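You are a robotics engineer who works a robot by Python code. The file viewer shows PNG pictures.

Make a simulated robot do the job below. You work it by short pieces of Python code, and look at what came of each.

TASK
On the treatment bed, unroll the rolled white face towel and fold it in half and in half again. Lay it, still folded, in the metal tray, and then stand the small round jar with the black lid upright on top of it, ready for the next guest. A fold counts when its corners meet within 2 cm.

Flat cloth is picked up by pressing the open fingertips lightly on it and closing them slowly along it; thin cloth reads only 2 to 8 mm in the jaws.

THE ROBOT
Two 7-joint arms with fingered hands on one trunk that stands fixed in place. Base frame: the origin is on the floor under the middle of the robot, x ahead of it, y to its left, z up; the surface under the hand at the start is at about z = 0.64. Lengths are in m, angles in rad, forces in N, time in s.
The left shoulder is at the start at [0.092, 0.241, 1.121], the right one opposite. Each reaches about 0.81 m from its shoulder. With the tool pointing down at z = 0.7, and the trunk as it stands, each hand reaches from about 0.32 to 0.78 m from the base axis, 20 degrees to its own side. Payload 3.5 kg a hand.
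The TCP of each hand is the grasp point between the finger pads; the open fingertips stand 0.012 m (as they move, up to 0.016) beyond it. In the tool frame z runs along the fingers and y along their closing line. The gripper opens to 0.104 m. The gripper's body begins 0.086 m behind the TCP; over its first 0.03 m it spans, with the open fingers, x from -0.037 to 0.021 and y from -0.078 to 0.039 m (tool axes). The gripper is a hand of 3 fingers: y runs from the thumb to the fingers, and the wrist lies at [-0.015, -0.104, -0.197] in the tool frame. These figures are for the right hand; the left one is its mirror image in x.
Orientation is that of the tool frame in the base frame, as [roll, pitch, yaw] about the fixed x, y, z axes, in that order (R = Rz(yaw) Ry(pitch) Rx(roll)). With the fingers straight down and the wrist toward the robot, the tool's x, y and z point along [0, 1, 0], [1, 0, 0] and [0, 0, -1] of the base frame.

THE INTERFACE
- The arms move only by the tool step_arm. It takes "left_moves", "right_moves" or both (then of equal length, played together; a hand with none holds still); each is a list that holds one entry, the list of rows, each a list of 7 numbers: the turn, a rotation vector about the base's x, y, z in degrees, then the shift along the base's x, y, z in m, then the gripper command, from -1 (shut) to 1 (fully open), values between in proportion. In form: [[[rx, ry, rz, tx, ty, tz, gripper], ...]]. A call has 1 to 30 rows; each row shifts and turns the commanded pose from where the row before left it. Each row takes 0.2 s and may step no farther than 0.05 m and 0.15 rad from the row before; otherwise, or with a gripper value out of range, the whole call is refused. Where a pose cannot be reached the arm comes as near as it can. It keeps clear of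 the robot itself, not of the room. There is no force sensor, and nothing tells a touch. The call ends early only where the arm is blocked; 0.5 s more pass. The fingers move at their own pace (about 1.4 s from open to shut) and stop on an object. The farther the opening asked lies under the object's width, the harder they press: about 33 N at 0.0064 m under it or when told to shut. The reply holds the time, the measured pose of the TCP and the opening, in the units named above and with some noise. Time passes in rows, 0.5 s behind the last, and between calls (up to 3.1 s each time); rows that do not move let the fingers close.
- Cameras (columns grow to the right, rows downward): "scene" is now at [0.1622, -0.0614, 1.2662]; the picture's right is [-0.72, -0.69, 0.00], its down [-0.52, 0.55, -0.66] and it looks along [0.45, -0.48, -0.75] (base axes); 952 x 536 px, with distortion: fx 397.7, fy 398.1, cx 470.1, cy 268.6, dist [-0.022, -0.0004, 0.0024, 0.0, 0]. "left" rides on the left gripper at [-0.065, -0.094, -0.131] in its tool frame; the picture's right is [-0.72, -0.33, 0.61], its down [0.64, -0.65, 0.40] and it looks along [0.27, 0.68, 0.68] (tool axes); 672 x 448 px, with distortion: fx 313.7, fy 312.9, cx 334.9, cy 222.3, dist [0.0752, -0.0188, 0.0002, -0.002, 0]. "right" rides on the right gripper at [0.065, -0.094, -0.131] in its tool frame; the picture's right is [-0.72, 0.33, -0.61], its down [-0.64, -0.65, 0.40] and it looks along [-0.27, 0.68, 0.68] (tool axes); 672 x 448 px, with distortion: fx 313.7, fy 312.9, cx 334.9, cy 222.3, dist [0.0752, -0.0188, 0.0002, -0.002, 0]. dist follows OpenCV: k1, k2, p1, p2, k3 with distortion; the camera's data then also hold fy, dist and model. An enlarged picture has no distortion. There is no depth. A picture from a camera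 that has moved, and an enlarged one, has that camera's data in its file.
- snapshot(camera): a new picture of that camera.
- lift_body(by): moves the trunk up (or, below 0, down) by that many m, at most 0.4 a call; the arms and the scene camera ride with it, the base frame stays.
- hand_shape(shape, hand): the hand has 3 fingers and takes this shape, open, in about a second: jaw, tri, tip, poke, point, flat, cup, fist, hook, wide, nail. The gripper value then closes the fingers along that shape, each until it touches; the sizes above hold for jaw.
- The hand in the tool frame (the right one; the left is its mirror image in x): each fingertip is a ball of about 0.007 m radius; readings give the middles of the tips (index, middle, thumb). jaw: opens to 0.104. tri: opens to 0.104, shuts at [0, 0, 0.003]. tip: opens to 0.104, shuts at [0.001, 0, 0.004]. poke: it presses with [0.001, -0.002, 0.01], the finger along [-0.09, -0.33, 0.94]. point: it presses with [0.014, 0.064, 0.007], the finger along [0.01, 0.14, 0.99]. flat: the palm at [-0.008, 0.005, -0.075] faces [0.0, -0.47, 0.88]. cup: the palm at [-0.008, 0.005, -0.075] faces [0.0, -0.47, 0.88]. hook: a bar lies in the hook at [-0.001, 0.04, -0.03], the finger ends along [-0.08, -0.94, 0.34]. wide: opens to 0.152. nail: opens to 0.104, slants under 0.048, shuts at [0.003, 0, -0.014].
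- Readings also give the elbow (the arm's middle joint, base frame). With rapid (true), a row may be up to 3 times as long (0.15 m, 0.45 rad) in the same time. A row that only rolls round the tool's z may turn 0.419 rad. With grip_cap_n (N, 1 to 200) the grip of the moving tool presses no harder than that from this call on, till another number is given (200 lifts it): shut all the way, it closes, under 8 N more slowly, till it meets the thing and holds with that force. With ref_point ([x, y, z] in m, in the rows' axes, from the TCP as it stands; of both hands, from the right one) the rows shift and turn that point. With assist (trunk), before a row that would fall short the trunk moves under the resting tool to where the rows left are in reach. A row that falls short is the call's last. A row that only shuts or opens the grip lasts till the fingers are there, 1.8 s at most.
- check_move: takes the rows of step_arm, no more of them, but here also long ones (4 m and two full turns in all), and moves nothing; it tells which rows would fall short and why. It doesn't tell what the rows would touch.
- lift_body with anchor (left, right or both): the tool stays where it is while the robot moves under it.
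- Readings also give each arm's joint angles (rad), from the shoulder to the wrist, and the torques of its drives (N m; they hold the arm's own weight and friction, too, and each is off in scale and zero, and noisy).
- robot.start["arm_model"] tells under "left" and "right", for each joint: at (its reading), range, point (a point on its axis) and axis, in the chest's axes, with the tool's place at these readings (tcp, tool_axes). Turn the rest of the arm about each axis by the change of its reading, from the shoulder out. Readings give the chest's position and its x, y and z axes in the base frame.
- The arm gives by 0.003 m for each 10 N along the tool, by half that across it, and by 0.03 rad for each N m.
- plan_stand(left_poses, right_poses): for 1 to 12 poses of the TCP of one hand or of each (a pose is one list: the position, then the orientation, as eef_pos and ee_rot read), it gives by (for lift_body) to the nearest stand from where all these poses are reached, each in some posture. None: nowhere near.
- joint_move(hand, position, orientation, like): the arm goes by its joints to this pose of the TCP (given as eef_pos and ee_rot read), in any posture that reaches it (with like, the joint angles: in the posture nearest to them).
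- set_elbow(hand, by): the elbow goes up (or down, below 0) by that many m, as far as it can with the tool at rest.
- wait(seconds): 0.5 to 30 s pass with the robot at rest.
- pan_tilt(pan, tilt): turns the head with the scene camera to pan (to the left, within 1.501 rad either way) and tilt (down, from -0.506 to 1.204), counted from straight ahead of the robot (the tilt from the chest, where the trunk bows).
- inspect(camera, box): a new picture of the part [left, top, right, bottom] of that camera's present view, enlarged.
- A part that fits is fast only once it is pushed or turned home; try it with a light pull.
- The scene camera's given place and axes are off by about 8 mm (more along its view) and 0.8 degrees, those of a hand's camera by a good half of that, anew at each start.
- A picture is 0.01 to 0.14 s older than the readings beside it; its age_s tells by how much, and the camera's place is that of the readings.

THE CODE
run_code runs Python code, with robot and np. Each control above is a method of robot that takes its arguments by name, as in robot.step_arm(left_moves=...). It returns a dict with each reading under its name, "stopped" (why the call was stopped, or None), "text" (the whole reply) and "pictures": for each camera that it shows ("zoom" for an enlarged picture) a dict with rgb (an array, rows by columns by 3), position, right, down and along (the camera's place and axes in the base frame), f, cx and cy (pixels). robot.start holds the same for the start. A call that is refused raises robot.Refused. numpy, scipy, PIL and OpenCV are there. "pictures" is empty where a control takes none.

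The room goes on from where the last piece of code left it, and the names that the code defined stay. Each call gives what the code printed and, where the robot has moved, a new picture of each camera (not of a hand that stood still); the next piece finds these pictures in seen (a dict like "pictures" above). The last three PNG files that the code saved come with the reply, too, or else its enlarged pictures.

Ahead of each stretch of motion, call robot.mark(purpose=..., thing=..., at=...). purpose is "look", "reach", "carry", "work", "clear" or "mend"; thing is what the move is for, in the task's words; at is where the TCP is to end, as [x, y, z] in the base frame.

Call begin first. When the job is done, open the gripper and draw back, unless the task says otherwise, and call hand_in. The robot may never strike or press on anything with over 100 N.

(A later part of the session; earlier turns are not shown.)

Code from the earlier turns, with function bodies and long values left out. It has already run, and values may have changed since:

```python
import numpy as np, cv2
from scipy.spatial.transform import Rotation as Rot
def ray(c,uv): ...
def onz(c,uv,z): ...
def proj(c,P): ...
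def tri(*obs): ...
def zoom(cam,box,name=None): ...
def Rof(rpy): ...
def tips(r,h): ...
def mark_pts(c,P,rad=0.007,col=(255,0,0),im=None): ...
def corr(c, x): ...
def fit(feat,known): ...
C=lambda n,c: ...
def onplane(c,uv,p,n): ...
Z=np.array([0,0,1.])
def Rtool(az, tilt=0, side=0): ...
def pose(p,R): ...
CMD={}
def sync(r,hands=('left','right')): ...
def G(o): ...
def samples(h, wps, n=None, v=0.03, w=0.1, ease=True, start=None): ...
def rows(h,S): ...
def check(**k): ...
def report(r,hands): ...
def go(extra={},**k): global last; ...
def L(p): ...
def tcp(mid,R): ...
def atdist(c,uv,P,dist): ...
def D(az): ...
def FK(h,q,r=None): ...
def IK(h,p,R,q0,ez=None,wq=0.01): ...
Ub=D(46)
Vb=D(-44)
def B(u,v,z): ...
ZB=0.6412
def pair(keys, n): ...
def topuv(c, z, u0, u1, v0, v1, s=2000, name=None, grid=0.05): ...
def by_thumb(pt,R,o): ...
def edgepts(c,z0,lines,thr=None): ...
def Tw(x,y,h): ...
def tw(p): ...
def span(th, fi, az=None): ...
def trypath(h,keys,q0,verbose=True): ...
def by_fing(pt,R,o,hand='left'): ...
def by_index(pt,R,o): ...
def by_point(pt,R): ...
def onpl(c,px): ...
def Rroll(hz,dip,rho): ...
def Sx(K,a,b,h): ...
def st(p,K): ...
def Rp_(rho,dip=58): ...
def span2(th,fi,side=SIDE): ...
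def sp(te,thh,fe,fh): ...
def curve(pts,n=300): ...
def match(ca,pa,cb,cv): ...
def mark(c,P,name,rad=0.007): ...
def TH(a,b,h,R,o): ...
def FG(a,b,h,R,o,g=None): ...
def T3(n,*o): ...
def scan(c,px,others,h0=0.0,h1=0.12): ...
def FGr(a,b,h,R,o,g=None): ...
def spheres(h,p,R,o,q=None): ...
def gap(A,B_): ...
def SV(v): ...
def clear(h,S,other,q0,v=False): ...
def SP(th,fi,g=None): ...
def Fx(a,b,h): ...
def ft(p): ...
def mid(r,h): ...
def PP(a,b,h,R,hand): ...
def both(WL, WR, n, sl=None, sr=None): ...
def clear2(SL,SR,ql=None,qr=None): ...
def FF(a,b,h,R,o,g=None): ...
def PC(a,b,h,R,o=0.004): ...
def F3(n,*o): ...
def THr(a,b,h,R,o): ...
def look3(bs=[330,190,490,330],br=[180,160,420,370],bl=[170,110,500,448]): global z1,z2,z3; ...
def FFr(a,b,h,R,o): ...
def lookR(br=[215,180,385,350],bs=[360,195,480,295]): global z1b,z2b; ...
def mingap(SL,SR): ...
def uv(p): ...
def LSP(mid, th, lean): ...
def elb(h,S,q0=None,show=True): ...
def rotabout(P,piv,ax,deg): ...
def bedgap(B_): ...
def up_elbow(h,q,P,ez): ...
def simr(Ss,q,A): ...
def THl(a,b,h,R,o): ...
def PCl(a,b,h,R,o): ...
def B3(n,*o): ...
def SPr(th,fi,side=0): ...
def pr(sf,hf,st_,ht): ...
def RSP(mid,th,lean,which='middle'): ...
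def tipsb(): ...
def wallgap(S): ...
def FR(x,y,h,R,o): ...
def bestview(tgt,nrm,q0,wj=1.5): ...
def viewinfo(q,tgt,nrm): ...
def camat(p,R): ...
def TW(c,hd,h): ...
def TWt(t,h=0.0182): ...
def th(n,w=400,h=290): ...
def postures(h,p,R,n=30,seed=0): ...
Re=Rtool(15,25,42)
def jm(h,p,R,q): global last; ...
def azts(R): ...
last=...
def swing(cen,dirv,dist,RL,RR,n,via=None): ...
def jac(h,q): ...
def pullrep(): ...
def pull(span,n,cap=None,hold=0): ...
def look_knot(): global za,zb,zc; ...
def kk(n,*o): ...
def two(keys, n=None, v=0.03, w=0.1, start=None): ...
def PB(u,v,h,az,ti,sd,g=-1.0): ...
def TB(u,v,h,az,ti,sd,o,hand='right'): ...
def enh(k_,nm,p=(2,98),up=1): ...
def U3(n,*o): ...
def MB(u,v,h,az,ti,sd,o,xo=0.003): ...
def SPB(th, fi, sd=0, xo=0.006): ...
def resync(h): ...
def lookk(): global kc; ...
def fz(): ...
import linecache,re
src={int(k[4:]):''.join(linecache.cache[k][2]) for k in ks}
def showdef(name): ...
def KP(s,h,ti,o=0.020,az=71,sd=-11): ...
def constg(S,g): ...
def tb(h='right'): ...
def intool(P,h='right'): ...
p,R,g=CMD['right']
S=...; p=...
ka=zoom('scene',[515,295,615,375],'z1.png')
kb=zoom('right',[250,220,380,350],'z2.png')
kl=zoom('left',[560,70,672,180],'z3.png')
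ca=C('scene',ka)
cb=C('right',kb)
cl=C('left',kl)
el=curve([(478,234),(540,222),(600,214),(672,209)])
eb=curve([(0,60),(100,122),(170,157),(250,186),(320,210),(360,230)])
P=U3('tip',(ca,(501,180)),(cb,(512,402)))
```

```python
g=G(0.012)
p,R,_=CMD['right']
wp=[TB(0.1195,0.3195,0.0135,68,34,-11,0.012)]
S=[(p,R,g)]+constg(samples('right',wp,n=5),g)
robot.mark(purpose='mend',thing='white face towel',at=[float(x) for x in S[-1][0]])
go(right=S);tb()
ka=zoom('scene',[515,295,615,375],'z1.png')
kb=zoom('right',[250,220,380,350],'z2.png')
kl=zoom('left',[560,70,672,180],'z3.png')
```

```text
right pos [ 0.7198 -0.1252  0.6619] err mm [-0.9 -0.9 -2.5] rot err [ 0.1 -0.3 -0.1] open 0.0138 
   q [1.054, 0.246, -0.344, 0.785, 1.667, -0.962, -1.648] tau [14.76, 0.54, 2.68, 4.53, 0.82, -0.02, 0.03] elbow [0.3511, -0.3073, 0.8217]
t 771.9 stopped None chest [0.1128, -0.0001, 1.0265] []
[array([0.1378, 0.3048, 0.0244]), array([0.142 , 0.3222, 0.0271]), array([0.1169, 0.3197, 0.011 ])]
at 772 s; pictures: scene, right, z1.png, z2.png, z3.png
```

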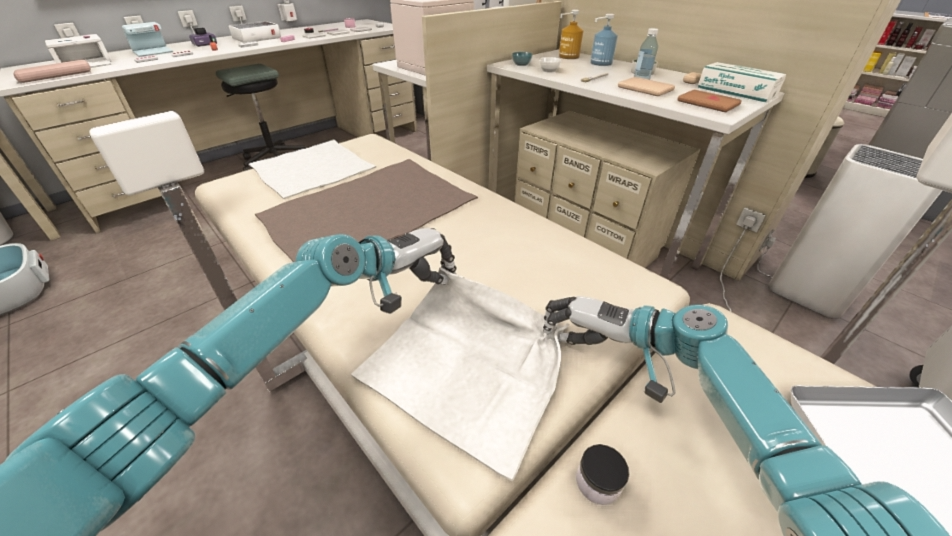

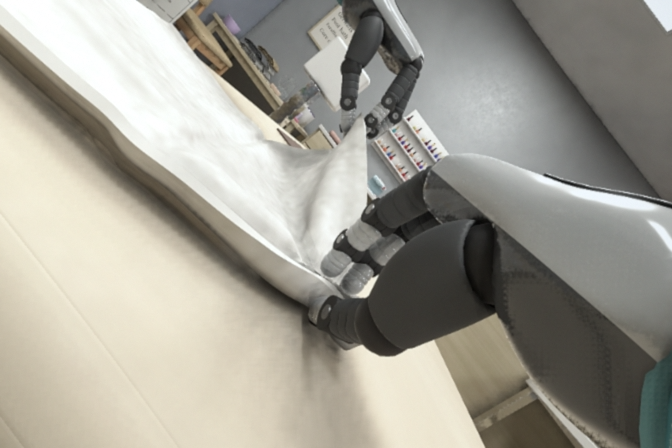

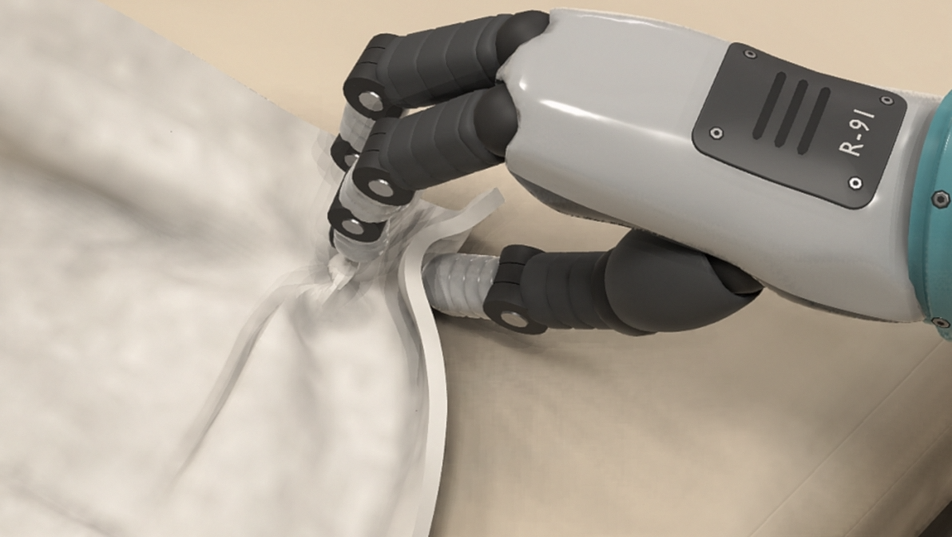

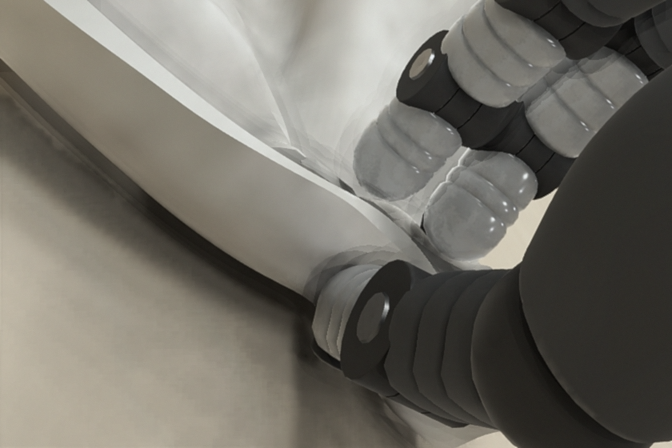

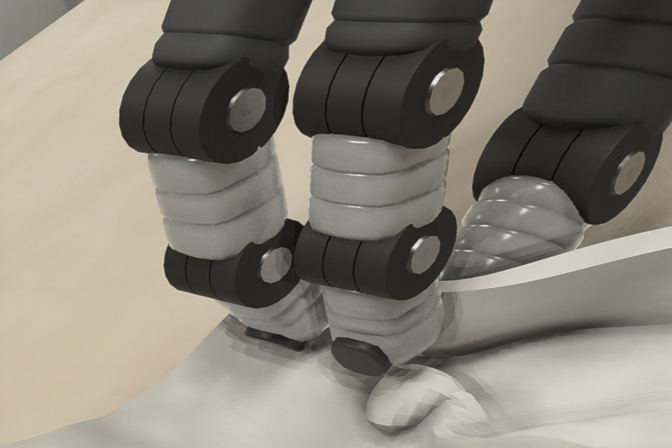

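```python
ca=C('scene',ka);cb=C('right',kb);cl=C('left',kl)
el=curve([(440,285),(490,280),(540,268),(600,248),(672,230)])
eb=curve([(60,0),(150,70),(250,138),(310,175),(360,205),(400,235),(430,265)])
for px in [(455,225),(430,236),(414,255),(412,280),(420,315),(433,360)]:
    P,e=scan(ca,px,[(cb,eb)],0,0.06);P2,e2=scan(ca,px,[(cl,el)],0,0.06);print(px,uv(P).round(4),e,intool(P).round(4),uv(P2).round(4),e2,intool(P2).round(4))
for h in (0.015,0.02,0.025,0.03): 
    P=onz(ca,(498,195),ZB+h);print(h,uv(P).round(4),intool(P).round(4),proj(cb,P).round(0))
U3('knot',(ca,(340,270)),(cl,(405,392)))
print(last['right_fingertips'])
```

```text
(455, 225) [0.1207 0.3258 0.0265] 0.0044 [-0.0092 -0.0043 -0.0083] [0.1227 0.3296 0.022 ] 0.0138 [-0.0126 -0.0065 -0.0036]
(430, 236) [0.1247 0.3213 0.0225] 0.0001 [-0.0053 -0.0021 -0.0026] [0.1247 0.3213 0.0225] 0.0092 [-0.0053 -0.0021 -0.0026]
(414, 255) [0.1242 0.3142 0.021 ] 0.0002 [ 0.0018 -0.0011 -0.0015] [0.1251 0.3158 0.019 ] 0.0028 [ 0.0003 -0.0021  0.0006]
(412, 280) [0.1196 0.3073 0.0205] 0.0001 [ 0.0097 -0.0028 -0.0036] [0.1216 0.3109 0.016 ] 0.0001 [ 0.0064 -0.0049  0.0011]
(420, 315) [0.1113 0.2997 0.02  ] 0.0 [ 0.0192 -0.0071 -0.0079] [0.1128 0.3024 0.0165] 0.0 [ 0.0167 -0.0088 -0.0043]
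(433, 360) [0.1001 0.2902 0.02  ] 0.0002 [ 0.0312 -0.0127 -0.0142] [0.103  0.2956 0.013 ] 0.0032 [ 0.0264 -0.0162 -0.007 ]
0.015 [0.1244 0.3529 0.015 ] [-0.0341 -0.0164  0.0025] [[500. 440.]]
0.02 [0.1222 0.3485 0.02  ] [-0.0301 -0.0139 -0.0028] [[509. 408.]]
0.025 [0.12  0.344 0.025] [-0.0261 -0.0114 -0.008 ] [[518. 374.]]
0.03 [0.1177 0.3396 0.03  ] [-0.0221 -0.009  -0.0133] [[528. 340.]]
knot [0.1398 0.3052 0.0087] [0.0005, 0.0005]
[[0.0066, 0.0141, 0.0039], [-0.0115, 0.0134, 0.0037], [0.0001, -0.0141, 0.0022]]
at 772 s; pictures: none, as the robot has not moved
```

```python
Pf=TB(0.1185,0.3190,0.0085,68,21,-9,0.006)
S=constg(samples('right',[Pf],n=5),G(0.007))
S+=[(Pf[0],Pf[1],-1.0)]*2
robot.mark(purpose='mend',thing='white face towel',at=[float(x) for x in S[-1][0]])
go(right=S,extra=dict(grip_cap_n=7));tb()
ka=zoom('scene',[515,295,615,375],'z1.png')
kb=zoom('right',[250,220,380,350],'z2.png')
kl=zoom('left',[560,70,672,180],'z3.png')
```

```text
right pos [ 0.7175 -0.1253  0.6557] err mm [-2.   0.2 -0.3] rot err [ 0.3 -0.2  0.2] open 0.0054 
   q [1.15, 0.283, -0.546, 0.817, 1.51, -0.951, -1.381] tau [12.47, 1.53, 2.35, 3.07, 0.06, 0.01, 0.03] elbow [0.3629, -0.3112, 0.8419]
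t 774.2 stopped None chest [0.1126, 0.0, 1.0261] []
[array([0.1322, 0.3058, 0.0144]), array([0.1363, 0.3209, 0.0164]), array([0.1217, 0.316 , 0.0101])]
at 774 s; pictures: scene, right, z1.png, z2.png, z3.png
```

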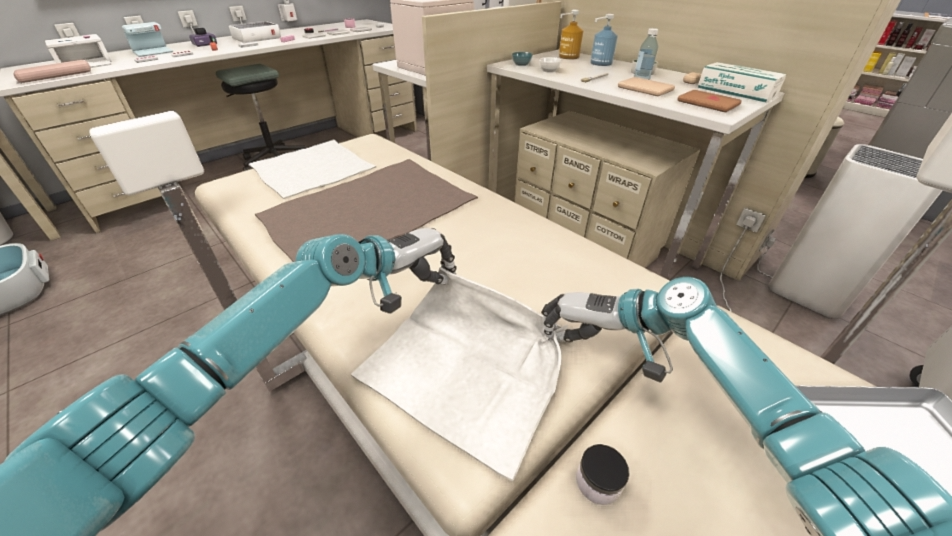

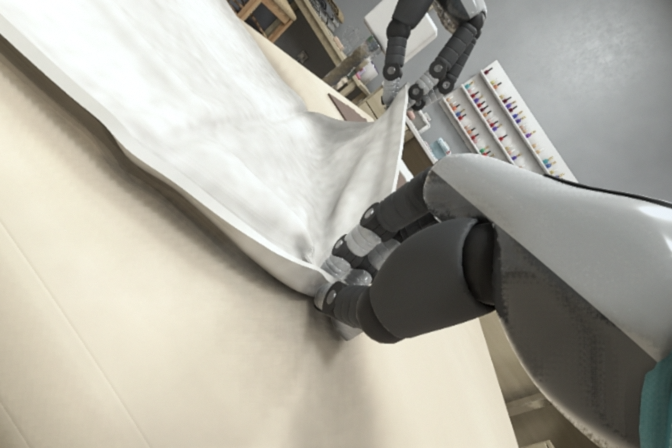

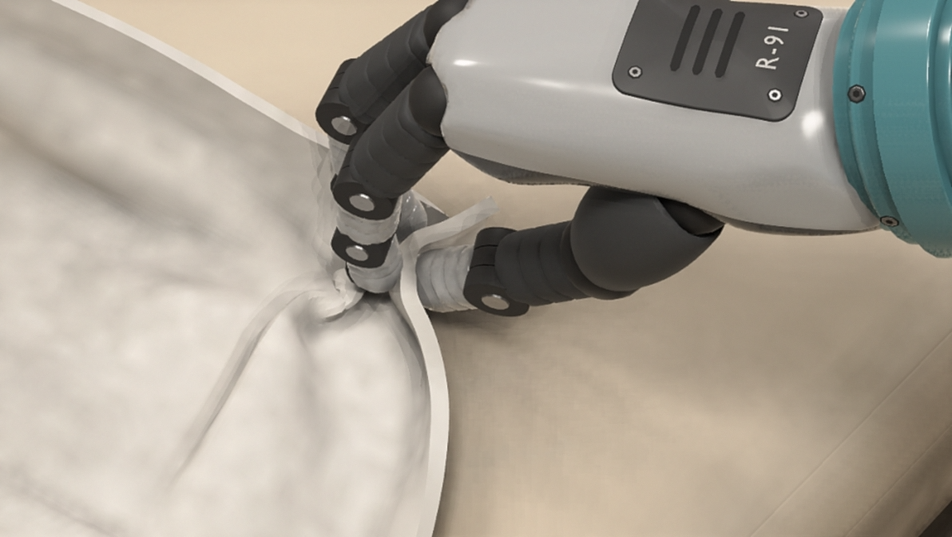

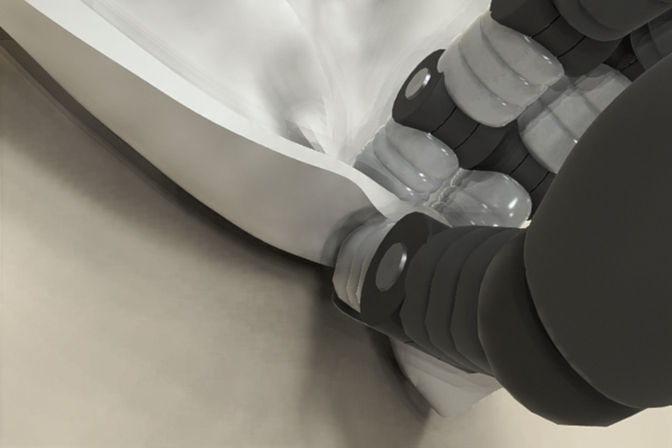

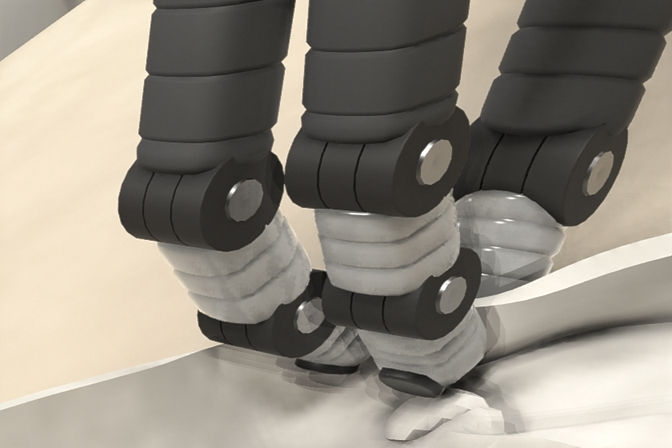

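```python
ca=C('scene',ka);cb=C('right',kb);cl=C('left',kl)
el=curve([(475,302),(520,292),(560,272),(610,255),(672,238)])
eb=curve([(30,0),(150,80),(250,130),(320,158),(360,180),(390,210)])
for px in [(440,229),(412,242),(408,275),(418,315),(433,360)]:
    P,e=scan(ca,px,[(cb,eb)],0,0.06);P2,e2=scan(ca,px,[(cl,el)],0,0.06);print(px,uv(P).round(4),e,intool(P).round(4),uv(P2).round(4),e2,intool(P2).round(4))
print(last['right_fingertips'])
for i in range(415,487):
    s=src.get(i,'')
    if 'go(' in s:
        print('--',i,' ; '.join(l.strip() for l in s.splitlines() if re.search(r'Rtool\(|PB\(|TB\(|MB\(',l))[:420])
```

```text
(440, 229) [0.1212 0.3191 0.0295] 0.0137 [-0.0059  0.0005 -0.0152] [0.1232 0.3229 0.025 ] 0.0184 [-0.0095 -0.0007 -0.0102]
(412, 242) [0.1269 0.3164 0.022 ] 0.0079 [-0.0041  0.0037 -0.006 ] [0.1255 0.3139 0.025 ] 0.0129 [-0.0018  0.0044 -0.0094]
(408, 275) [0.1225 0.3097 0.018 ] 0.0001 [ 0.0041  0.0007 -0.0042] [0.1234 0.3114 0.016 ] 0.0032 [ 0.0026  0.0002 -0.002 ]
(418, 315) [0.1116 0.2991 0.02  ] 0.0001 [ 0.0172 -0.0042 -0.0104] [0.114  0.3035 0.0145] 0.0 [ 0.0132 -0.0057 -0.0043]
(433, 360) [0.0999 0.2896 0.0205] 0.0002 [ 0.0298 -0.0107 -0.0155] [0.1032 0.2958 0.0125] 0.0023 [ 0.0241 -0.013  -0.0068]
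[[0.0053, 0.0092, 0.0029], [-0.0105, 0.0082, 0.0028], [-0.0003, -0.005, 0.0029]]
-- 423 Rk=Rtool(-28,27,0);Mk=np.array([0.443,-0.551,ZT+0.040]);pk=Mk-0.0035*Rk[:,2] ; wp=[(pk-0.06*Rk[:,2]+[0.012,-0.008,0.008],Rtool(-29,20,0),G(0.03)),(pk-0.030*Rk[:,2],Rk,G(0.024))]
-- 426 Mk2=pk+Rk@np.array([0.007,0.0015,0.0115]);Rk2=Rtool(-28,21,0);pk2=tcp(Mk2,Rk2);print(Mk2-[0,0,ZT])
-- 427 
-- 429 wp=[(np.array([0.450,-0.555,0.88]),Rtool(-26,20,6),-1),(np.array([0.475,-0.545,1.075]),Rtool(-20,20,16),-1)]
-- 437 S=samples('right',[(np.array([0.525,-0.53,1.085]),Rtool(-36,56,20),-1)],v=0.03,w=0.11);ez,qe=elb('right',S)
-- 438 wp=[(np.array([0.60,-0.33,1.085]),Rtool(-16,40,30),-1),(pe,Re,-1)]
-- 441 Rl1=Rtool(-12,-4,-62);pl1=tcp(Ml,Rl1) ; wp=[(pl1-0.055*Rl1[:,2],Rtool(-18,0,-52),G(0.042)),(pl1,Rl1,G(0.034))]
-- 443 SL,SR=swing(cen,D(hdP+90),0.226,Rtool(hdP-4,8,-48),Rtool(hdP+4,12,62),14)
-- 445 
-- 446 
-- 447 
-- 448 RL=Rtool(hdP-2,4,-74);RR=Rtool(hdP+2,8,74)
-- 457 keys=[(PB(0.308,-0.012,0.303,-38,14,-38),PB(0.066,0.0,0.295,-5,-12,54)), ; (PB(0.308,0.030,0.255,-38,16,-31),PB(0.066,0.036,0.247,-8,-11,52)), ; (PB(0.308,0.120,0.182,-37,20,-18),PB(0.066,0.130,0.160,-14,-7,46)), ; (PB(0.306,0.170,0.130,-36,24,-9),PB(0.067,0.195,0.090,-19,-5,43))]
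-- 459 
-- 460 def TB(u,v,h,az,ti,sd,o,hand='right'): ; R=Rtool(az,ti,sd);return (by_thumb(B(u,v,ZB+h),R,o),R,G(o)) ; wp=[TB(th_[0],th_[1],th_[2]-0.001,-22,-2,38,0.02),TB(th_[0]+0.004,th_[1]+0.008,0.022,-22,10,30,0.05),TB(th_[0]+0.010,th_[1]+0.030,0.016,-18,14,24,0.056)] ; S+=samples('right',[TB(th_[0]+0.004,th_[1]+0.030,0.05,-5,10,18,0.05),PB(0.085,0.262,0.070,44,4,2,G(0.03))],v=0.016,w=0.12,start=S[-1])
-- 463 def MB(u,v,h,az,ti,sd,o,xo=0.003): ; R=Rtool(az,ti,sd);return (B(u,v,ZB+h)-R@np.array([xo,0,0.0035]),R,G(o)) ; wp=[MB(0.098,0.205,0.066,46,2,-12,0.03),MB(0.104,0.186,0.030,46,0,-24,0.028),MB(0.106,0.210,0.019,46,0,-26,0.027),MB(0.106,0.238,0.018,46,0,-18,0.027),MB(0.106,0.250,0.0155,46,0,-8,0.027)]
-- 466 def SPB(th,fi,sd=0,xo=0.006): ; def res(x): return Rtool(x[0],x[1],sd)@np.array([xo,x[2]+0.0140,0.001])-d ; R=Rtool(x[0],x[1],sd);return (by_thumb(Th,R,x[2]),R,G(x[2])) ; wp=[SPB((0.085,0.256,0.023),(0.126,0.249,0.023),-5),SPB((0.092,0.275,0.023),(0.135,0.267,0.023),0),SPB((0.092,0.2755,0.0125),(0.135,0.2675,0.0112),0),SPB((0.104,0.2755,0.0122),(0.1345,0.2675,0.0110),0)]
-- 468 wp=[SPB(t0,(0.136,0.266,0.024),0),SPB(t0,(0.144,0.2845,0.025),0),SPB(t0,(0.1435,0.285,0.0108),0)] ; wp=[SPB((0.1025,0.276,0.023),i1,0),SPB((0.102,0.301,0.026),i1,0),SPB((0.1035,0.301,0.0122),i1,0)]
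-- 470 wp=[SPB((0.1012,0.2985,0.0080),(0.143,0.2845,0.012),0),SPB((0.1005,0.297,0.0075),(0.146,0.284,0.029),0),SPB((0.090,0.270,0.0075),(0.1405,0.279,0.029),0)]
-- 472 wp=[SPB((0.093,0.281,0.0092),(0.145,0.292,0.030),0),SPB((0.093,0.281,0.0100),i1,0),SPB((0.094,0.284,0.024),i1,0),SPB((0.103,0.305,0.028),i1,0),SPB((0.105,0.3065,0.0130),i1,0)]
-- 474 wp=[(pn+[0,0,0.016],Rtool(48,4,0),G(0.028)),TB(0.1305,0.2935,0.034,24,14,0,0.034)]
-- 478 S=samples('right',[TB(0.135,0.296,0.031,21,10,0,0.05),TB(0.1355,0.296,0.019,21,9,0,0.056)],v=0.005)
-- 479 S=samples('right',[TB(0.1365,0.2945,0.0160,21,9,0,0.056),TB(0.1365,0.2945,0.005,21,9,0,0.056)],n=6)
-- 480 S=samples('right',[TB(0.1365,0.2945,-0.006,21,9,0,0.056)],n=5)
-- 481 S=samples('right',[TB(0.1365,0.2945,0.014,21,9,0,0.056),TB(0.135,0.296,0.036,21,10,0,0.056)],n=6)
-- 484 S=samples('right',[TB(0.138,0.299,0.020,21,9,0,0.056),TB(0.138,0.299,0.008,21,9,0,0.056),TB(0.1375,0.2985,-0.016,21,9,0,0.056)],v=0.006) ; robot.mark(purpose='mend',thing='white face towel: press the snag out',at=[float(x) for x in TB(0.138,0.299,0.009,21,9,0,0.056)[0]])
-- 485 S=samples('right',[TB(0.1365,0.2975,-0.026,21,9,0,0.056)],n=5)
-- 486 wp=[TB(th_[0]-0.003,th_[1],0.04,22,11,0,0.056),TB(0.085,0.305,0.062,38,20,0,0.05),TB(0.035,0.322,0.040,52,30,0,0.046)]
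at 774 s; pictures: none, as the robot has not moved
```

```python
def qpath(h,S,q0=None):
    q=np.array(last[h+'_joint angles']) if q0 is None else q0;Q=[];er=0;ez=9
    for s1 in S: q,e_,el=IK(h,s1[0],s1[1],q);Q.append(q);er=max(er,e_);ez=min(ez,el[2])
    return np.array(Q),er,ez
Hi=(np.array([0.60,-0.10,1.05]),Rtool(-15,30,-5),-1.0)
S0=samples('right',[(np.array([0.70,-0.12,0.80]),Rtool(50,24,-8),-1.0),Hi],v=0.03,w=0.12)
Q,er,ez=qpath('right',S0);print(len(S0),Q[::3].round(2),er,ez);qh=Q[-1]
for hd in (46,58,66,74):
    a=np.radians(46-hd);e=np.array([np.cos(a),np.sin(a)]);f=np.array([-e[1],e[0]])
    c0=np.array([0.025,-0.3*e[1]])
    def FP(s,t,h,daz,ti,sd,g=-1.0):
        p=c0+s*e+t*f;return PB(p[0],p[1],h,hd-90+daz,ti,sd,g)
    for daz,sd in ((0,0),(10,8)):
        wp=[FP(0.04,0,0.25,daz,20,sd),FP(0.04,0.12,0.14,daz,10,sd),FP(0.04,0.2,0.09,daz,0,sd),FP(0.04,0.10,0.08,daz,20,sd),FP(0.04,0.015,0.018,daz,35,sd)]
        S=samples('right',wp,start=Hi,v=0.03)
        Q,er,ez=qpath('right',S,qh);print(hd,daz,sd,'min',Q.min(0).round(2),'max',Q.max(0).round(2),'end',Q[-1].round(2),'err %.4f ez %.3f'%(er,ez))
```

```text
18 [[ 1.15  0.29 -0.56  0.86  1.49 -0.94 -1.33]
 [ 1.09  0.4  -0.57  1.24  1.29 -0.89 -0.87]
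 [ 1.08  0.45 -0.53  1.6   0.94 -0.98 -0.31]
 [ 1.12  0.36 -0.5   1.91  0.45 -1.31  0.21]
 [ 1.29  0.2  -0.58  2.03  0.1  -1.76  0.49]
 [ 1.33 -0.27 -0.43  1.98 -0.58 -2.    0.2 ]] 9.429153505126095e-06 0.8341065798736704
46 0 0 min [ 0.54 -0.39 -1.2   1.21 -1.29 -2.    0.15] max [ 1.34 -0.32 -0.39  2.1  -0.74 -1.86  1.61] end [ 0.58 -0.39 -1.2   1.21 -1.16 -2.    1.61] err 0.0488 ez 0.760
46 10 8 min [ 0.39 -0.39 -1.15  1.5  -1.31 -2.    0.15] max [ 1.34 -0.22 -0.38  2.16 -0.56 -1.68  1.53] end [ 0.39 -0.24 -1.15  1.5  -1.31 -1.69  1.53] err 0.0335 ez 0.734
58 0 0 min [ 0.47 -0.39 -1.04  1.42 -1.26 -2.    0.14] max [ 1.34 -0.23 -0.3   2.11 -0.56 -1.66  1.41] end [ 0.47 -0.23 -1.04  1.49 -1.26 -1.68  1.41] err 0.0257 ez 0.737
58 10 8 min [ 0.31 -0.39 -0.98  1.59 -1.23 -2.    0.14] max [ 1.34 -0.08 -0.26  2.18 -0.35 -1.33  1.36] end [ 0.31 -0.08 -0.98  1.74 -1.23 -1.33  1.36] err 0.0170 ez 0.721
66 0 0 min [ 0.41 -0.39 -0.94  1.28 -1.22 -2.    0.14] max [ 1.33 -0.13 -0.25  2.11 -0.47 -1.45  1.29] end [ 0.41 -0.13 -0.94  1.64 -1.22 -1.45  1.29] err 0.0144 ez 0.727
66 10 8 min [ 0.22 -0.39 -0.77  1.43 -1.14 -2.    0.14] max [ 1.33 -0.06 -0.2   2.22 -0.23 -1.02  1.18] end [ 0.22 -0.06 -0.77  1.84 -1.14 -1.02  1.18] err 0.0098 ez 0.719
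74 0 0 min [ 0.34 -0.39 -0.79  1.1  -1.15 -2.    0.14] max [ 1.33 -0.07 -0.19  2.13 -0.37 -1.18  1.15] end [ 0.34 -0.07 -0.79  1.75 -1.15 -1.18  1.15] err 0.0067 ez 0.721
74 10 8 min [ 0.11 -0.39 -0.58  1.22 -0.88 -2.    0.14] max [ 1.33 -0.15 -0.11  2.28 -0.14 -0.64  0.77] end [ 0.11 -0.17 -0.48  1.9  -0.88 -0.64  0.77] err 0.0044 ez 0.723
at 774 s; pictures: none, as the robot has not moved
```

```python
showdef('postures');showdef('IK');showdef('FK');showdef('spheres')
```

```text
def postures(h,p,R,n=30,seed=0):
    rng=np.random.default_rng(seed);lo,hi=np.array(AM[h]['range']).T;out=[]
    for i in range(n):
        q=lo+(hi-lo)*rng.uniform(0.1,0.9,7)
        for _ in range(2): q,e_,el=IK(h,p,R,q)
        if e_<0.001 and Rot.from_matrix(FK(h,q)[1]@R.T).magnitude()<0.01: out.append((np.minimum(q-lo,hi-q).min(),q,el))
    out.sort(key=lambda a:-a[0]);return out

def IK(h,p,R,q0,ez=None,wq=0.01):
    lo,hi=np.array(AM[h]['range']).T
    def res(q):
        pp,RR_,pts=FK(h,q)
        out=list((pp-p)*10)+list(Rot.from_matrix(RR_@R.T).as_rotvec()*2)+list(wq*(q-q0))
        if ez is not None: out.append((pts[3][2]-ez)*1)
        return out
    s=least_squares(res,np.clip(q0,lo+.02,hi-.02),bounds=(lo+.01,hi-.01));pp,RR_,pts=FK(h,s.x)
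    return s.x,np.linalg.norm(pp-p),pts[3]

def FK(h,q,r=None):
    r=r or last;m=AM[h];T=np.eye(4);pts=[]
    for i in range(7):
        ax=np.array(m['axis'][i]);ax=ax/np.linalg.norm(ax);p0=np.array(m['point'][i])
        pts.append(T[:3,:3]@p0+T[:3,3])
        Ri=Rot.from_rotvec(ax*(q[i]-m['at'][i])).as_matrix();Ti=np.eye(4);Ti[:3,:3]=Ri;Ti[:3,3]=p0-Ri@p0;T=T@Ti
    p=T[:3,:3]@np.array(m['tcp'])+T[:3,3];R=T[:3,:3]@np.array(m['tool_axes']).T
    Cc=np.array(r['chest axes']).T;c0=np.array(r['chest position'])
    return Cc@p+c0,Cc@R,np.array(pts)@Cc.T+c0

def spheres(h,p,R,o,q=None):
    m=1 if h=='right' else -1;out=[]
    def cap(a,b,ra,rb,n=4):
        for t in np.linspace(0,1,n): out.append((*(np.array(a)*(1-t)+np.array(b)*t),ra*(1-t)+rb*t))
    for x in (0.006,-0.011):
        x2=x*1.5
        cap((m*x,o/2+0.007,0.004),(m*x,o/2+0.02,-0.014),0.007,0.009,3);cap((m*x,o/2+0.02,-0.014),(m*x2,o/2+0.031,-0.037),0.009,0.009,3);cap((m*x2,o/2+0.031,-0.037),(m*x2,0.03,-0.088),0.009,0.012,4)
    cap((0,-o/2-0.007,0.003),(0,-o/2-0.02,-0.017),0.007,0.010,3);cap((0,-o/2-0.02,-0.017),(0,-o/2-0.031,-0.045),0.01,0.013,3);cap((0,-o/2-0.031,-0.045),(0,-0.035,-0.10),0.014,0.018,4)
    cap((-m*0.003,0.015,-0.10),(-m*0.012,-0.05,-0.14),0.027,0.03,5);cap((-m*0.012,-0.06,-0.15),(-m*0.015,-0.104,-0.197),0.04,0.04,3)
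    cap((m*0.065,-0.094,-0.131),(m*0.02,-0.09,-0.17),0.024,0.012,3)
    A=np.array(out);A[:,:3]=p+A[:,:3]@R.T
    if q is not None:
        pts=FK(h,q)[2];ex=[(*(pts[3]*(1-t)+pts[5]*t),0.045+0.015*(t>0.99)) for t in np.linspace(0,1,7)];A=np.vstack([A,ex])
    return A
at 774 s; pictures: none, as the robot has not moved
```

```python
def post(h,P,zmin=0.76,n=24):
    o=[a for a in postures(h,P[0],P[1],n=n) if a[2][2]>zmin and a[1][5]<0 and a[1][1]>-0.3 and abs(a[1][4])<2.6]
    if not o: return 'none'
    o.sort(key=lambda a:a[2][2]);return ' | '.join('ez %.2f q6 %.2f q2 %.2f q5 %.2f'%(a[2][2],a[1][5],a[1][1],a[1][4]) for a in (o[0],o[len(o)//2],o[-1]))
def frame(hd,u0=0.025,v0=0.0):
    a=np.radians(46-hd);e=np.array([np.cos(a),np.sin(a)]);f=np.array([-e[1],e[0]]);c0=np.array([u0,v0-0.3*e[1]]);return c0,e,f
for hd in (46,58,68):
    c0,e,f=frame(hd)
    def FP(s,t,h,daz,ti,sd,g=-1.0):
        p=c0+s*e+t*f;return PB(p[0],p[1],h,hd-90+daz,ti,sd,g)
    for daz,sd in ((0,0),(12,8)):
        print(hd,daz,sd)
        for nm,P in (('start',FP(0.04,0,0.25,daz,0,sd)),('start20',FP(0.04,0,0.25,daz,20,sd)),('apex',FP(0.04,0.2,0.09,daz,0,sd)),('end',FP(0.04,0.015,0.018,daz,35,sd))):
            print('   ',nm,post('right',P,n=14))
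```

```text
46 0 0
    start none
    start20 none
    apex ez 0.89 q6 -2.00 q2 0.23 q5 0.48 | ez 0.90 q6 -1.98 q2 0.24 q5 0.52 | ez 0.90 q6 -1.98 q2 0.24 q5 0.52
    end none
46 12 8
    start none
    start20 ez 1.14 q6 -2.00 q2 -0.25 q5 1.32 | ez 1.14 q6 -2.00 q2 -0.25 q5 1.32 | ez 1.14 q6 -2.00 q2 -0.25 q5 1.32
    apex ez 0.81 q6 -1.89 q2 0.21 q5 0.06 | ez 0.90 q6 -1.75 q2 0.41 q5 0.53 | ez 0.90 q6 -1.75 q2 0.41 q5 0.53
    end none
58 0 0
    start none
    start20 ez 1.13 q6 -2.00 q2 -0.14 q5 1.30 | ez 1.13 q6 -2.00 q2 -0.14 q5 1.30 | ez 1.13 q6 -2.00 q2 -0.14 q5 1.30
    apex ez 0.84 q6 -1.80 q2 0.08 q5 0.05 | ez 0.91 q6 -1.71 q2 0.24 q5 0.50 | ez 1.11 q6 -0.91 q2 -0.06 q5 1.51
    end none
58 12 8
    start ez 1.03 q6 -2.00 q2 0.16 q5 1.05 | ez 1.27 q6 -0.85 q2 -0.12 q5 1.74 | ez 1.27 q6 -0.85 q2 -0.12 q5 1.74
    start20 ez 1.10 q6 -2.00 q2 0.04 q5 0.97 | ez 1.10 q6 -2.00 q2 0.04 q5 0.97 | ez 1.10 q6 -2.00 q2 0.04 q5 0.97
    apex ez 0.84 q6 -1.60 q2 0.26 q5 0.26 | ez 0.92 q6 -1.45 q2 0.42 q5 0.58 | ez 1.08 q6 -0.93 q2 0.25 q5 1.06
    end none
68 0 0
    start ez 1.05 q6 -2.00 q2 0.20 q5 1.10 | ez 1.27 q6 -0.87 q2 -0.17 q5 1.92 | ez 1.27 q6 -0.87 q2 -0.17 q5 1.92
    start20 ez 1.10 q6 -2.00 q2 0.08 q5 1.01 | ez 1.10 q6 -2.00 q2 0.08 q5 1.01 | ez 1.10 q6 -2.00 q2 0.08 q5 1.01
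    apex ez 0.83 q6 -1.52 q2 -0.26 q5 -0.44 | ez 0.91 q6 -1.49 q2 0.21 q5 0.50 | ez 1.09 q6 -0.79 q2 -0.04 q5 1.52
    end none
68 12 8
    start ez 0.97 q6 -2.00 q2 0.28 q5 0.85 | ez 1.27 q6 -0.66 q2 -0.02 q5 1.60 | ez 1.27 q6 -0.66 q2 -0.02 q5 1.60
    start20 ez 1.01 q6 -2.00 q2 0.29 q5 0.59 | ez 1.01 q6 -2.00 q2 0.29 q5 0.59 | ez 1.01 q6 -2.00 q2 0.29 q5 0.59
    apex ez 0.81 q6 -1.44 q2 -0.20 q5 -0.18 | ez 0.92 q6 -1.23 q2 0.38 q5 0.66 | ez 1.07 q6 -0.69 q2 0.22 q5 1.19
    end none
at 774 s; pictures: none, as the robot has not moved
```

```python
prev=None
for i in sorted(src):
    if i>415: break
    m=re.findall(r"mark\(purpose='(\w+)',thing='([^']*)'",src[i])
    if m:
        k=(m[0][0],m[0][1].replace('white face towel','T'))
        s=src[i];hs='LR' if ('go(left=' in s and 'right=' in s) else ('L' if 'go(left=' in s else 'R')
        print((f'\n{k[0]} {k[1]}: ' if k!=prev else '')+f'{i}{hs}',end=' ');prev=k
```

```text
reach rolled T: 11R 13LR 18L 19L 
work unroll the T: 20L 21L 25L 28L 
look T: 29LR 32LR 
reach corner of the T: 34R 
work spread out the T: 35R 
mend two corners of the T: 38LR 
reach two corners of the T: 40LR 
work spread out the T: 41LR 42LR 44LR 
clear T: 47LR 
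work smooth the T flat: 50L 
reach right corners of the T: 53LR 55LR 
work fold the T in half: 57LR 59LR 
work smooth the folded edge of the T: 62LR 63L 
mend near corner of the T: 64L 66LR 67L 68L 70LR 71L 72LR 73LR 74L 75LR 76LR 78L 
work T: press the raised corner flat: 87L 
reach T: hold it down near the crease: 89LR 
reach T: top corner: 92L 
work T: slide the top corner out onto the bottom corner: 94L 
work T: nudge the top layer out so that the corners meet: 96R 
work T: pinch the ridge of the top layer: 97R 
work T: lift the top layer clear of the bottom one: 98R 
clear T: 99R 
mend T: shift the crease so that the near corners meet: 106R 
mend T: open the layers at the near end: 109R 
mend T: pin the bottom layer inside the crease: 111L 
mend T: lay the top layer farther out: 112LR 
mend T: free the tucked corner: 114R 
mend T: turn the corner flap outward: 116L 
mend T: hanging corner: 120LR 122L 
mend T: pinch the hanging corner: 123L 
mend T: spread the top layer by its corner: 124LR 
mend T: far top corner: 128R 
mend T: slide it within reach: 130LR 
mend T: far top corner: 131R 
mend T: straighten the strip: 132R 
mend T: pinch the far top corner: 133R 
mend T: lift the far top corner: 134R 
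work fold the T in half: lay the top corners on the bottom ones: 136LR 
clear T: 138LR 
mend T: bring the bottom corner in to the top one: 142L 
mend T: pleat the bottom corner: 143L 144L 
clear T: 146L 
reach near end of the T: 150LR 152L 153L 
work fold the T in half again: 155L 158L 
mend T: turned-back corner: 159L 163L 
mend turned-back corner of the towel: 172L 175L 178L 182L 183L 186L 190L 191L 
mend skewed flap of the towel: 194L 
mend turned-back corner of the towel: 199L 
mend crease corner of the towel flap: 202R 203R 
mend pleated far edge of the towel flap: 206LR 
mend turned-back corner of the towel: 208L 214L 219L 225L 228L 
work second fold of the towel: 233LR 235LR 
mend crease of the second fold: 240L 
work face towel: roll the second crease back to the middle: 245LR 247L 253LR 
work face towel: roll the closed end of the second crease back: 256L 
work face towel: smooth the flap down on the lower half: 259R 
reach face towel: raised open corner: 261R 
reach face towel: inner corner with the snag: 265R 267R 270R 
work face towel: unfold the inner corner: 271R 
work face towel: hold the far edge down: 273L 
work face towel: stretch the snag out of the inner corner: 274R 
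work face towel: lay the inner corner on the lower ones: 278R 279R 
work face towel: smooth the top corner down: 281R 282LR 
reach face towel: closed side of the flap: 285L 
reach face towel: snagged open corner: 288R 
mend face towel: pull the snag out of the inner corner: 290LR 291LR 292R 294R 
mend face towel: ease the pull on the inner corner: 295LR 
clear face towel: open corner: 297R 
work face towel: bring the second fold\: 300LR 
mend face towel: re-set the pin on the lower half only: 302R 
work face towel: bring the second fold\: 304LR 
clear face towel: 306LR 
reach face towel: inner corner with the snag: 308LR 
work face towel: draw the inner corner up to the others: 310R 
work face towel: draw the outer layer back over the inner one: 311L 
reach face towel: outer crease at the open end: 313L 
work face towel: draw the top layer back to the inner corner: 314LR 
clear face towel: 315LR 
mend T: 322LR 323L 
reach T: 327LR 
mend T: 331LR 
work T: 332L 335L 
reach T: 342R 
work T: 344L 
mend T: 347LR 
reach T: 349L 
work T: 350L 
reach T: 352R 354LR 
clear T: 357L 
carry T: 358R 361R 
clear T: 367R 
look T: 368R 
mend T: 370R 378R 
look T: 385R 
mend T: 388R 
clear T: 391R 
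look T: 394R 
mend T: 397R 
clear T: 400R 
mend T: 402R 407R 410R 411R
at 774 s; pictures: none, as the robot has not moved
```

```python
def longrows(h,P,start=None):
    a=start or CMD[h];out=[]
    for p,R,g in P:
        out.append([*np.degrees(Rot.from_matrix(R@a[1].T).as_rotvec()),*(p-a[0]),g]);a=(p,R,g)
    return [[float(x) for x in r] for r in out]
print(azts(Re))
Hi=(np.array([0.62,-0.08,1.05]),Rtool(5,42,5),-1.0)
L0=[(np.array([0.70,-0.12,0.80]),Rtool(50,28,-5),-1.0),Hi]
for st in [(-30,-15,28),(-20,0,30),(-20,20,25),(-10,0,35),(-10,30,20),(-30,0,40)]:
    P=L0+[PB(0.066,0.02,0.33,st[0]+5,st[1]+10,st[2]),PB(0.066,0.0,0.26,*st),PB(0.066,0.12,0.14,-28,0,20),PB(0.066,0.20,0.09,-32,0,10),PB(0.066,0.10,0.08,-28,15,12),PB(0.066,0.015,0.018,-26,30,10)]
    r=robot.check_move(right_moves=[longrows('right',P)]);print(st,r['text'][:330].replace('\n',' / '))
```

```text
[15. 25. 42.]
(-30, -15, 28) every row is in reach / right fingertips at the last pose, as now bent (base frame): [[0.471, 0.041, 0.661], [0.464, 0.025, 0.658], [0.457, 0.041, 0.653]]
(-20, 0, 30) every row is in reach / right fingertips at the last pose, as now bent (base frame): [[0.471, 0.041, 0.661], [0.464, 0.025, 0.658], [0.457, 0.041, 0.653]]
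(-20, 20, 25) every row is in reach / right fingertips at the last pose, as now bent (base frame): [[0.471, 0.041, 0.661], [0.464, 0.025, 0.658], [0.457, 0.041, 0.653]]
(-10, 0, 35) every row is in reach / right fingertips at the last pose, as now bent (base frame): [[0.471, 0.041, 0.661], [0.464, 0.025, 0.658], [0.457, 0.041, 0.653]]
(-10, 30, 20) right hand would fall short: row 4 (row 4: the arm would meet the robot's body; short by 0.056 m and 0.157 rad; another posture of the arm reaches the last pose; with assist the robot looks for a place from which the rows are in reach) / right fingertips at the last pose, as now bent (base frame): [[0.471, 0.041, 0.661], [0.464, 0
(-30, 0, 40) every row is in reach / right fingertips at the last pose, as now bent (base frame): [[0.471, 0.041, 0.661], [0.464, 0.025, 0.658], [0.457, 0.041, 0.653]]
at 774 s; pictures: scene
```

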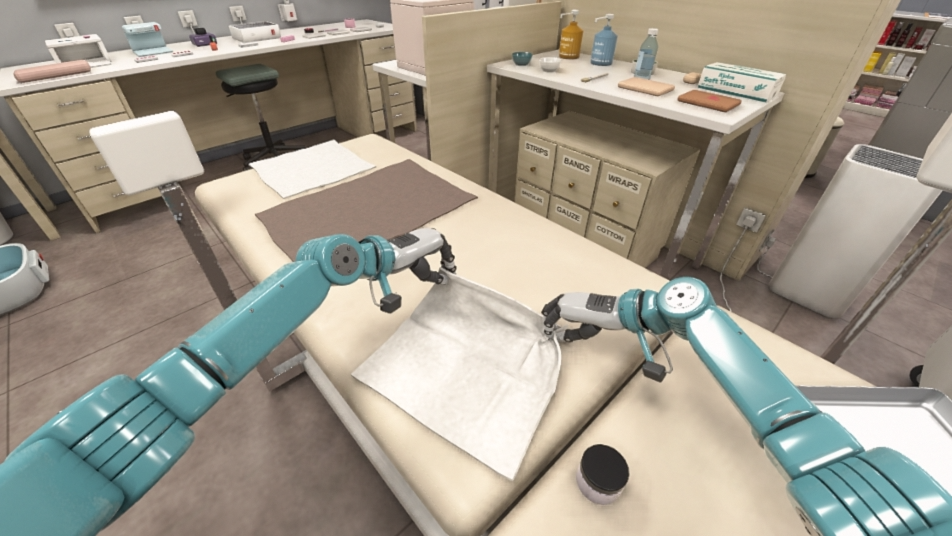

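```python
Hi=(np.array([0.62,-0.08,1.05]),Rtool(5,42,5),-1.0)
p0,R0,_=CMD['right']
SR=[CMD['right']]+samples('right',[(p0+np.array([0,0.005,0.05]),Rtool(64,22,-8),-1.0),(np.array([0.68,-0.10,0.84]),Rtool(42,30,-3),-1.0),Hi],v=0.027,w=0.11)
pl,Rl,_=CMD['left']
SL=[(pl,Rl,G(0.03))]*2
SL+=constg(samples('left',[(pl-0.04*Rl[:,2],Rl,0),(np.array([0.66,0.19,0.81]),Rtool(-15,18,-30),0),(np.array([0.56,0.17,0.82]),Rtool(5,8,-52),0)],n=len(SR)-2),G(0.04))
print(len(SR),len(SL));mg=mingap(SL,SR);elb('left',SL);elb('right',SR);r=check(left=SL,right=SR)
if 'every row' in r['text'] and mg>0.02:
    robot.mark(purpose='mend',thing='white face towel: lift it by one corner',at=[float(x) for x in Hi[0]])
    go(left=SL,right=SR)
    print(last['right_fingertips'])
    za=C('scene',zoom('scene',[330,20,690,440],'z1.png'))
```

```text
21 21
gap 0.156 jar 0.083
left elbow min z 0.857 end [0.206 0.485 0.857] wrist min z 0.865 q [ 0.6   0.98 -0.39  2.16  0.99 -0.67  1.1 ] err 0.0000
right elbow min z 0.820 end [ 0.399 -0.263  0.879] wrist min z 0.803 q [ 1.32  0.12 -0.5   2.17  0.06 -1.71  0.55] err 0.0000
every row is in reach
left fingertips at the last pose, as now bent (base frame): [[0.568, 0.162, 0.824], [0.568, 0.174, 0.81], [0.554, 0.166, 0.818]]
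right fingertips at the last pose, as now bent (base frame): [[0.626, -0.074, 1.053], [0.628, -0.091, 1.051], [0.616, -0.081, 1.043]]
left pos [0.5605 0.1702 0.821 ] err mm [0.5 0.2 1. ] rot err [ 0.1 -0.2 -0. ] open 0.0395 
   q [0.611, 0.997, -0.419, 2.155, 0.979, -0.653, 1.112] tau [7.26, 6.08, 6.47, 2.77, 0.11, 0.84, -0.33] elbow [0.208, 0.4876, 0.8622]
right pos [ 0.6191 -0.0801  1.0487] err mm [-0.9 -0.1 -1.3] rot err [ 0.2 -0.4  0. ] open 0.0032 
   q [1.36, 0.208, -0.569, 2.183, 0.11, -1.695, 0.66] tau [12.58, -1.23, 3.79, 1.22, -0.51, 0.9, 0.02] elbow [0.4006, -0.2887, 0.8897]
t 779.6 stopped None chest [0.1128, 0.0, 1.0263] []
[[0.006, 0.0078, 0.0043], [-0.012, 0.0064, 0.0029], [-0.0011, -0.0052, 0.0024]]
at 781 s; pictures: scene, right, left, z1.png
```

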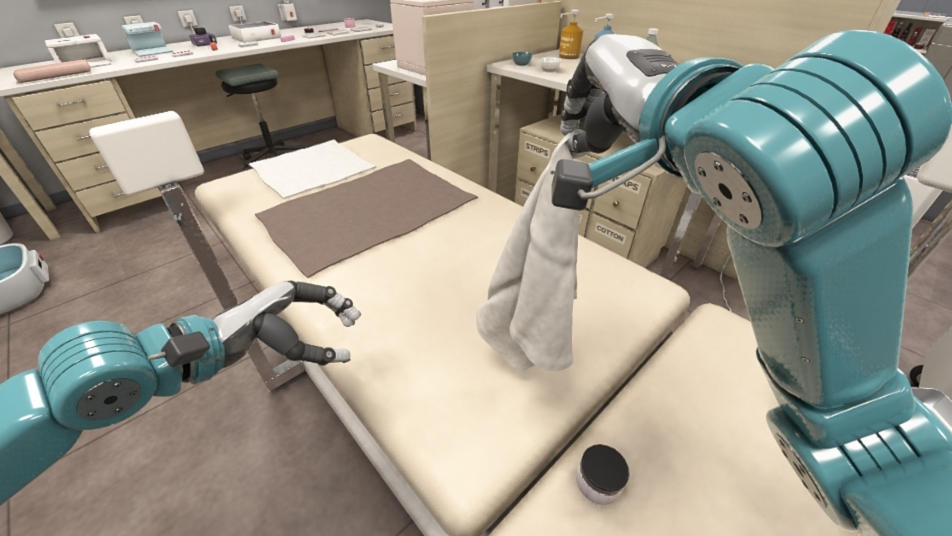

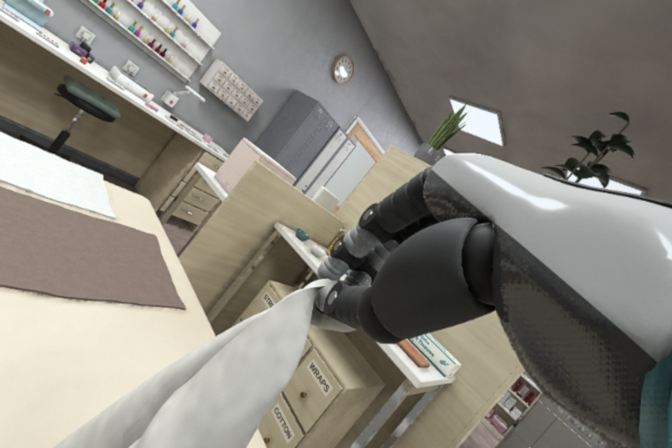

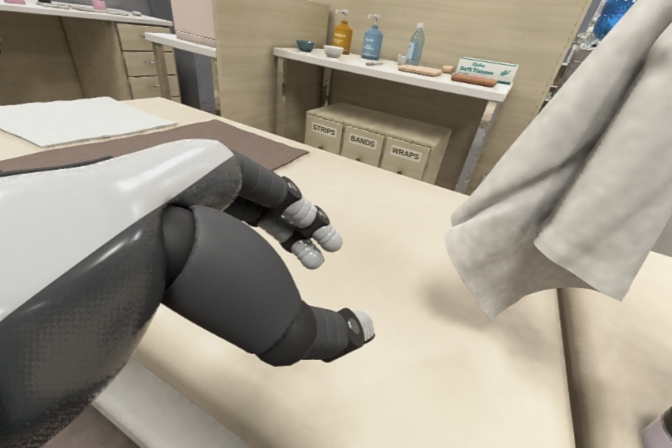

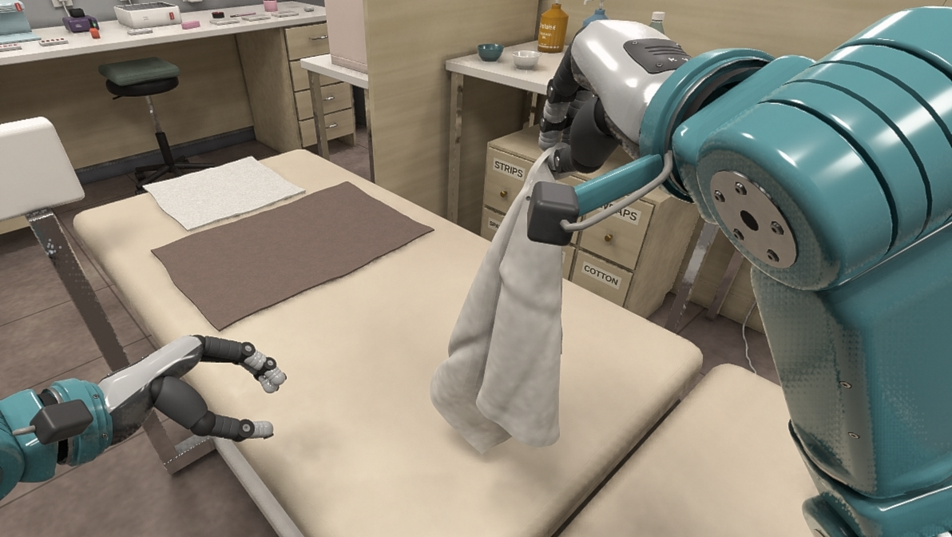

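```python
za=C('scene',zoom('scene',[460,240,620,390],'z1.png'))
zb=C('left',zoom('left',[430,100,672,330],'z2.png'))
r=robot.snapshot(camera='right');zc=C('right',r['pictures']['right'])
```

```text
at 786 s; pictures: z1.png, z2.png
```

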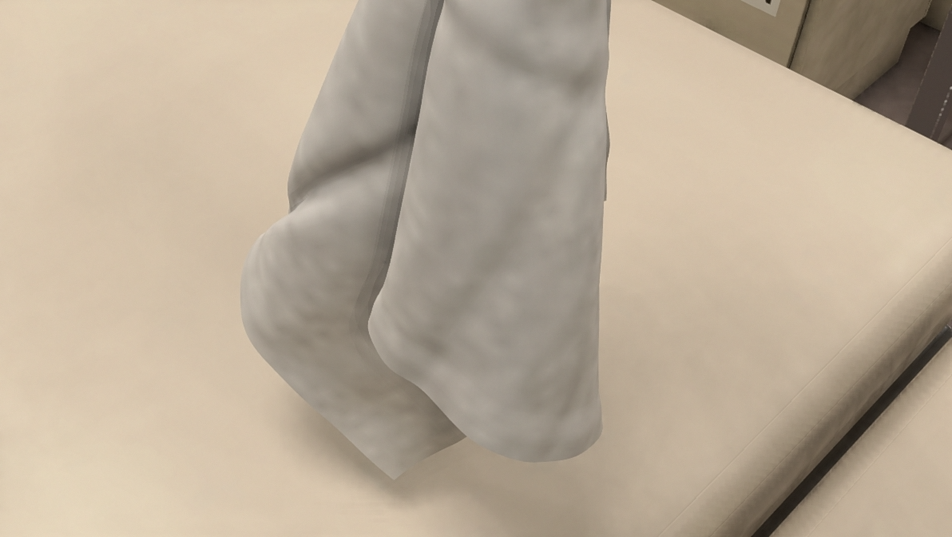

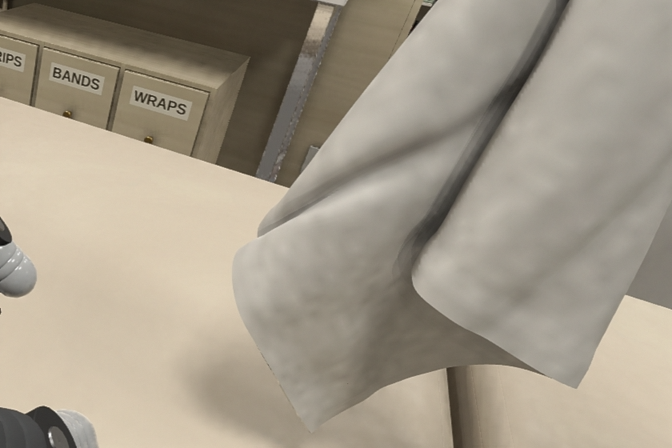

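```python
hl=curve([(412,275),(420,295),(450,320),(500,345),(545,368),(578,386)])
for px in [(370,325),(385,362),(420,388),(465,437),(510,459),(560,460),(598,440)]:
    P,e=scan(za,px,[(zb,hl)],0.0,0.35);print('near hem',px,P.round(3),e)
hl2=curve([(310,430),(350,405),(400,380),(450,366),(500,365),(540,369)])
for px in [(395,478),(430,455),(462,439)]:
    P,e=scan(za,px,[(zb,hl2)],0.0,0.35);print('K1 right hem',px,P.round(3),e)
hl3=curve([(310,430),(280,380),(245,320),(233,280),(238,255)])
for px in [(350,440),(300,395),(255,345),(241,300)]:
    P,e=scan(za,px,[(zb,hl3)],0.0,0.35);print('K1 left hem',px,P.round(3),e)
U3('rear fold',(za,(289,195)),(zb,(259,230)))
z1=C('scene',zoom('scene',[510,110,620,240],'z1.png'))
z2=C('right',zoom('right',[60,250,380,448],'z2.png'))
z3=C('left',zoom('left',[540,0,672,150],'z3.png'))
```

```text
near hem (370, 325) [ 0.602 -0.035  0.791] 0.0002
near hem (385, 362) [ 0.589 -0.04   0.786] 0.0002
near hem (420, 388) [ 0.581 -0.053  0.781] 0.0001
near hem (465, 437) [ 0.562 -0.068  0.779] 0.0002
near hem (510, 459) [ 0.558 -0.084  0.772] 0.0001
near hem (560, 460) [ 0.566 -0.104  0.761] 0.0002
near hem (598, 440) [ 0.586 -0.123  0.749] 0.0002
K1 right hem (395, 478) [ 0.627 -0.054  0.664] 0.0001
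K1 right hem (430, 455) [ 0.623 -0.067  0.687] 0.0001
K1 right hem (462, 439) [ 0.565 -0.067  0.774] 0.0001
K1 left hem (350, 440) [ 0.631 -0.034  0.686] 0.0001
K1 left hem (300, 395) [ 0.633 -0.011  0.712] 0.0002
K1 left hem (255, 345) [0.638 0.008 0.736] 0.0001
K1 left hem (241, 300) [0.651 0.015 0.75 ] 0.0001
rear fold [0.1851 0.2027 0.1385] [0.0031, 0.0031]
at 786 s; pictures: z1.png, z2.png, z3.png
```

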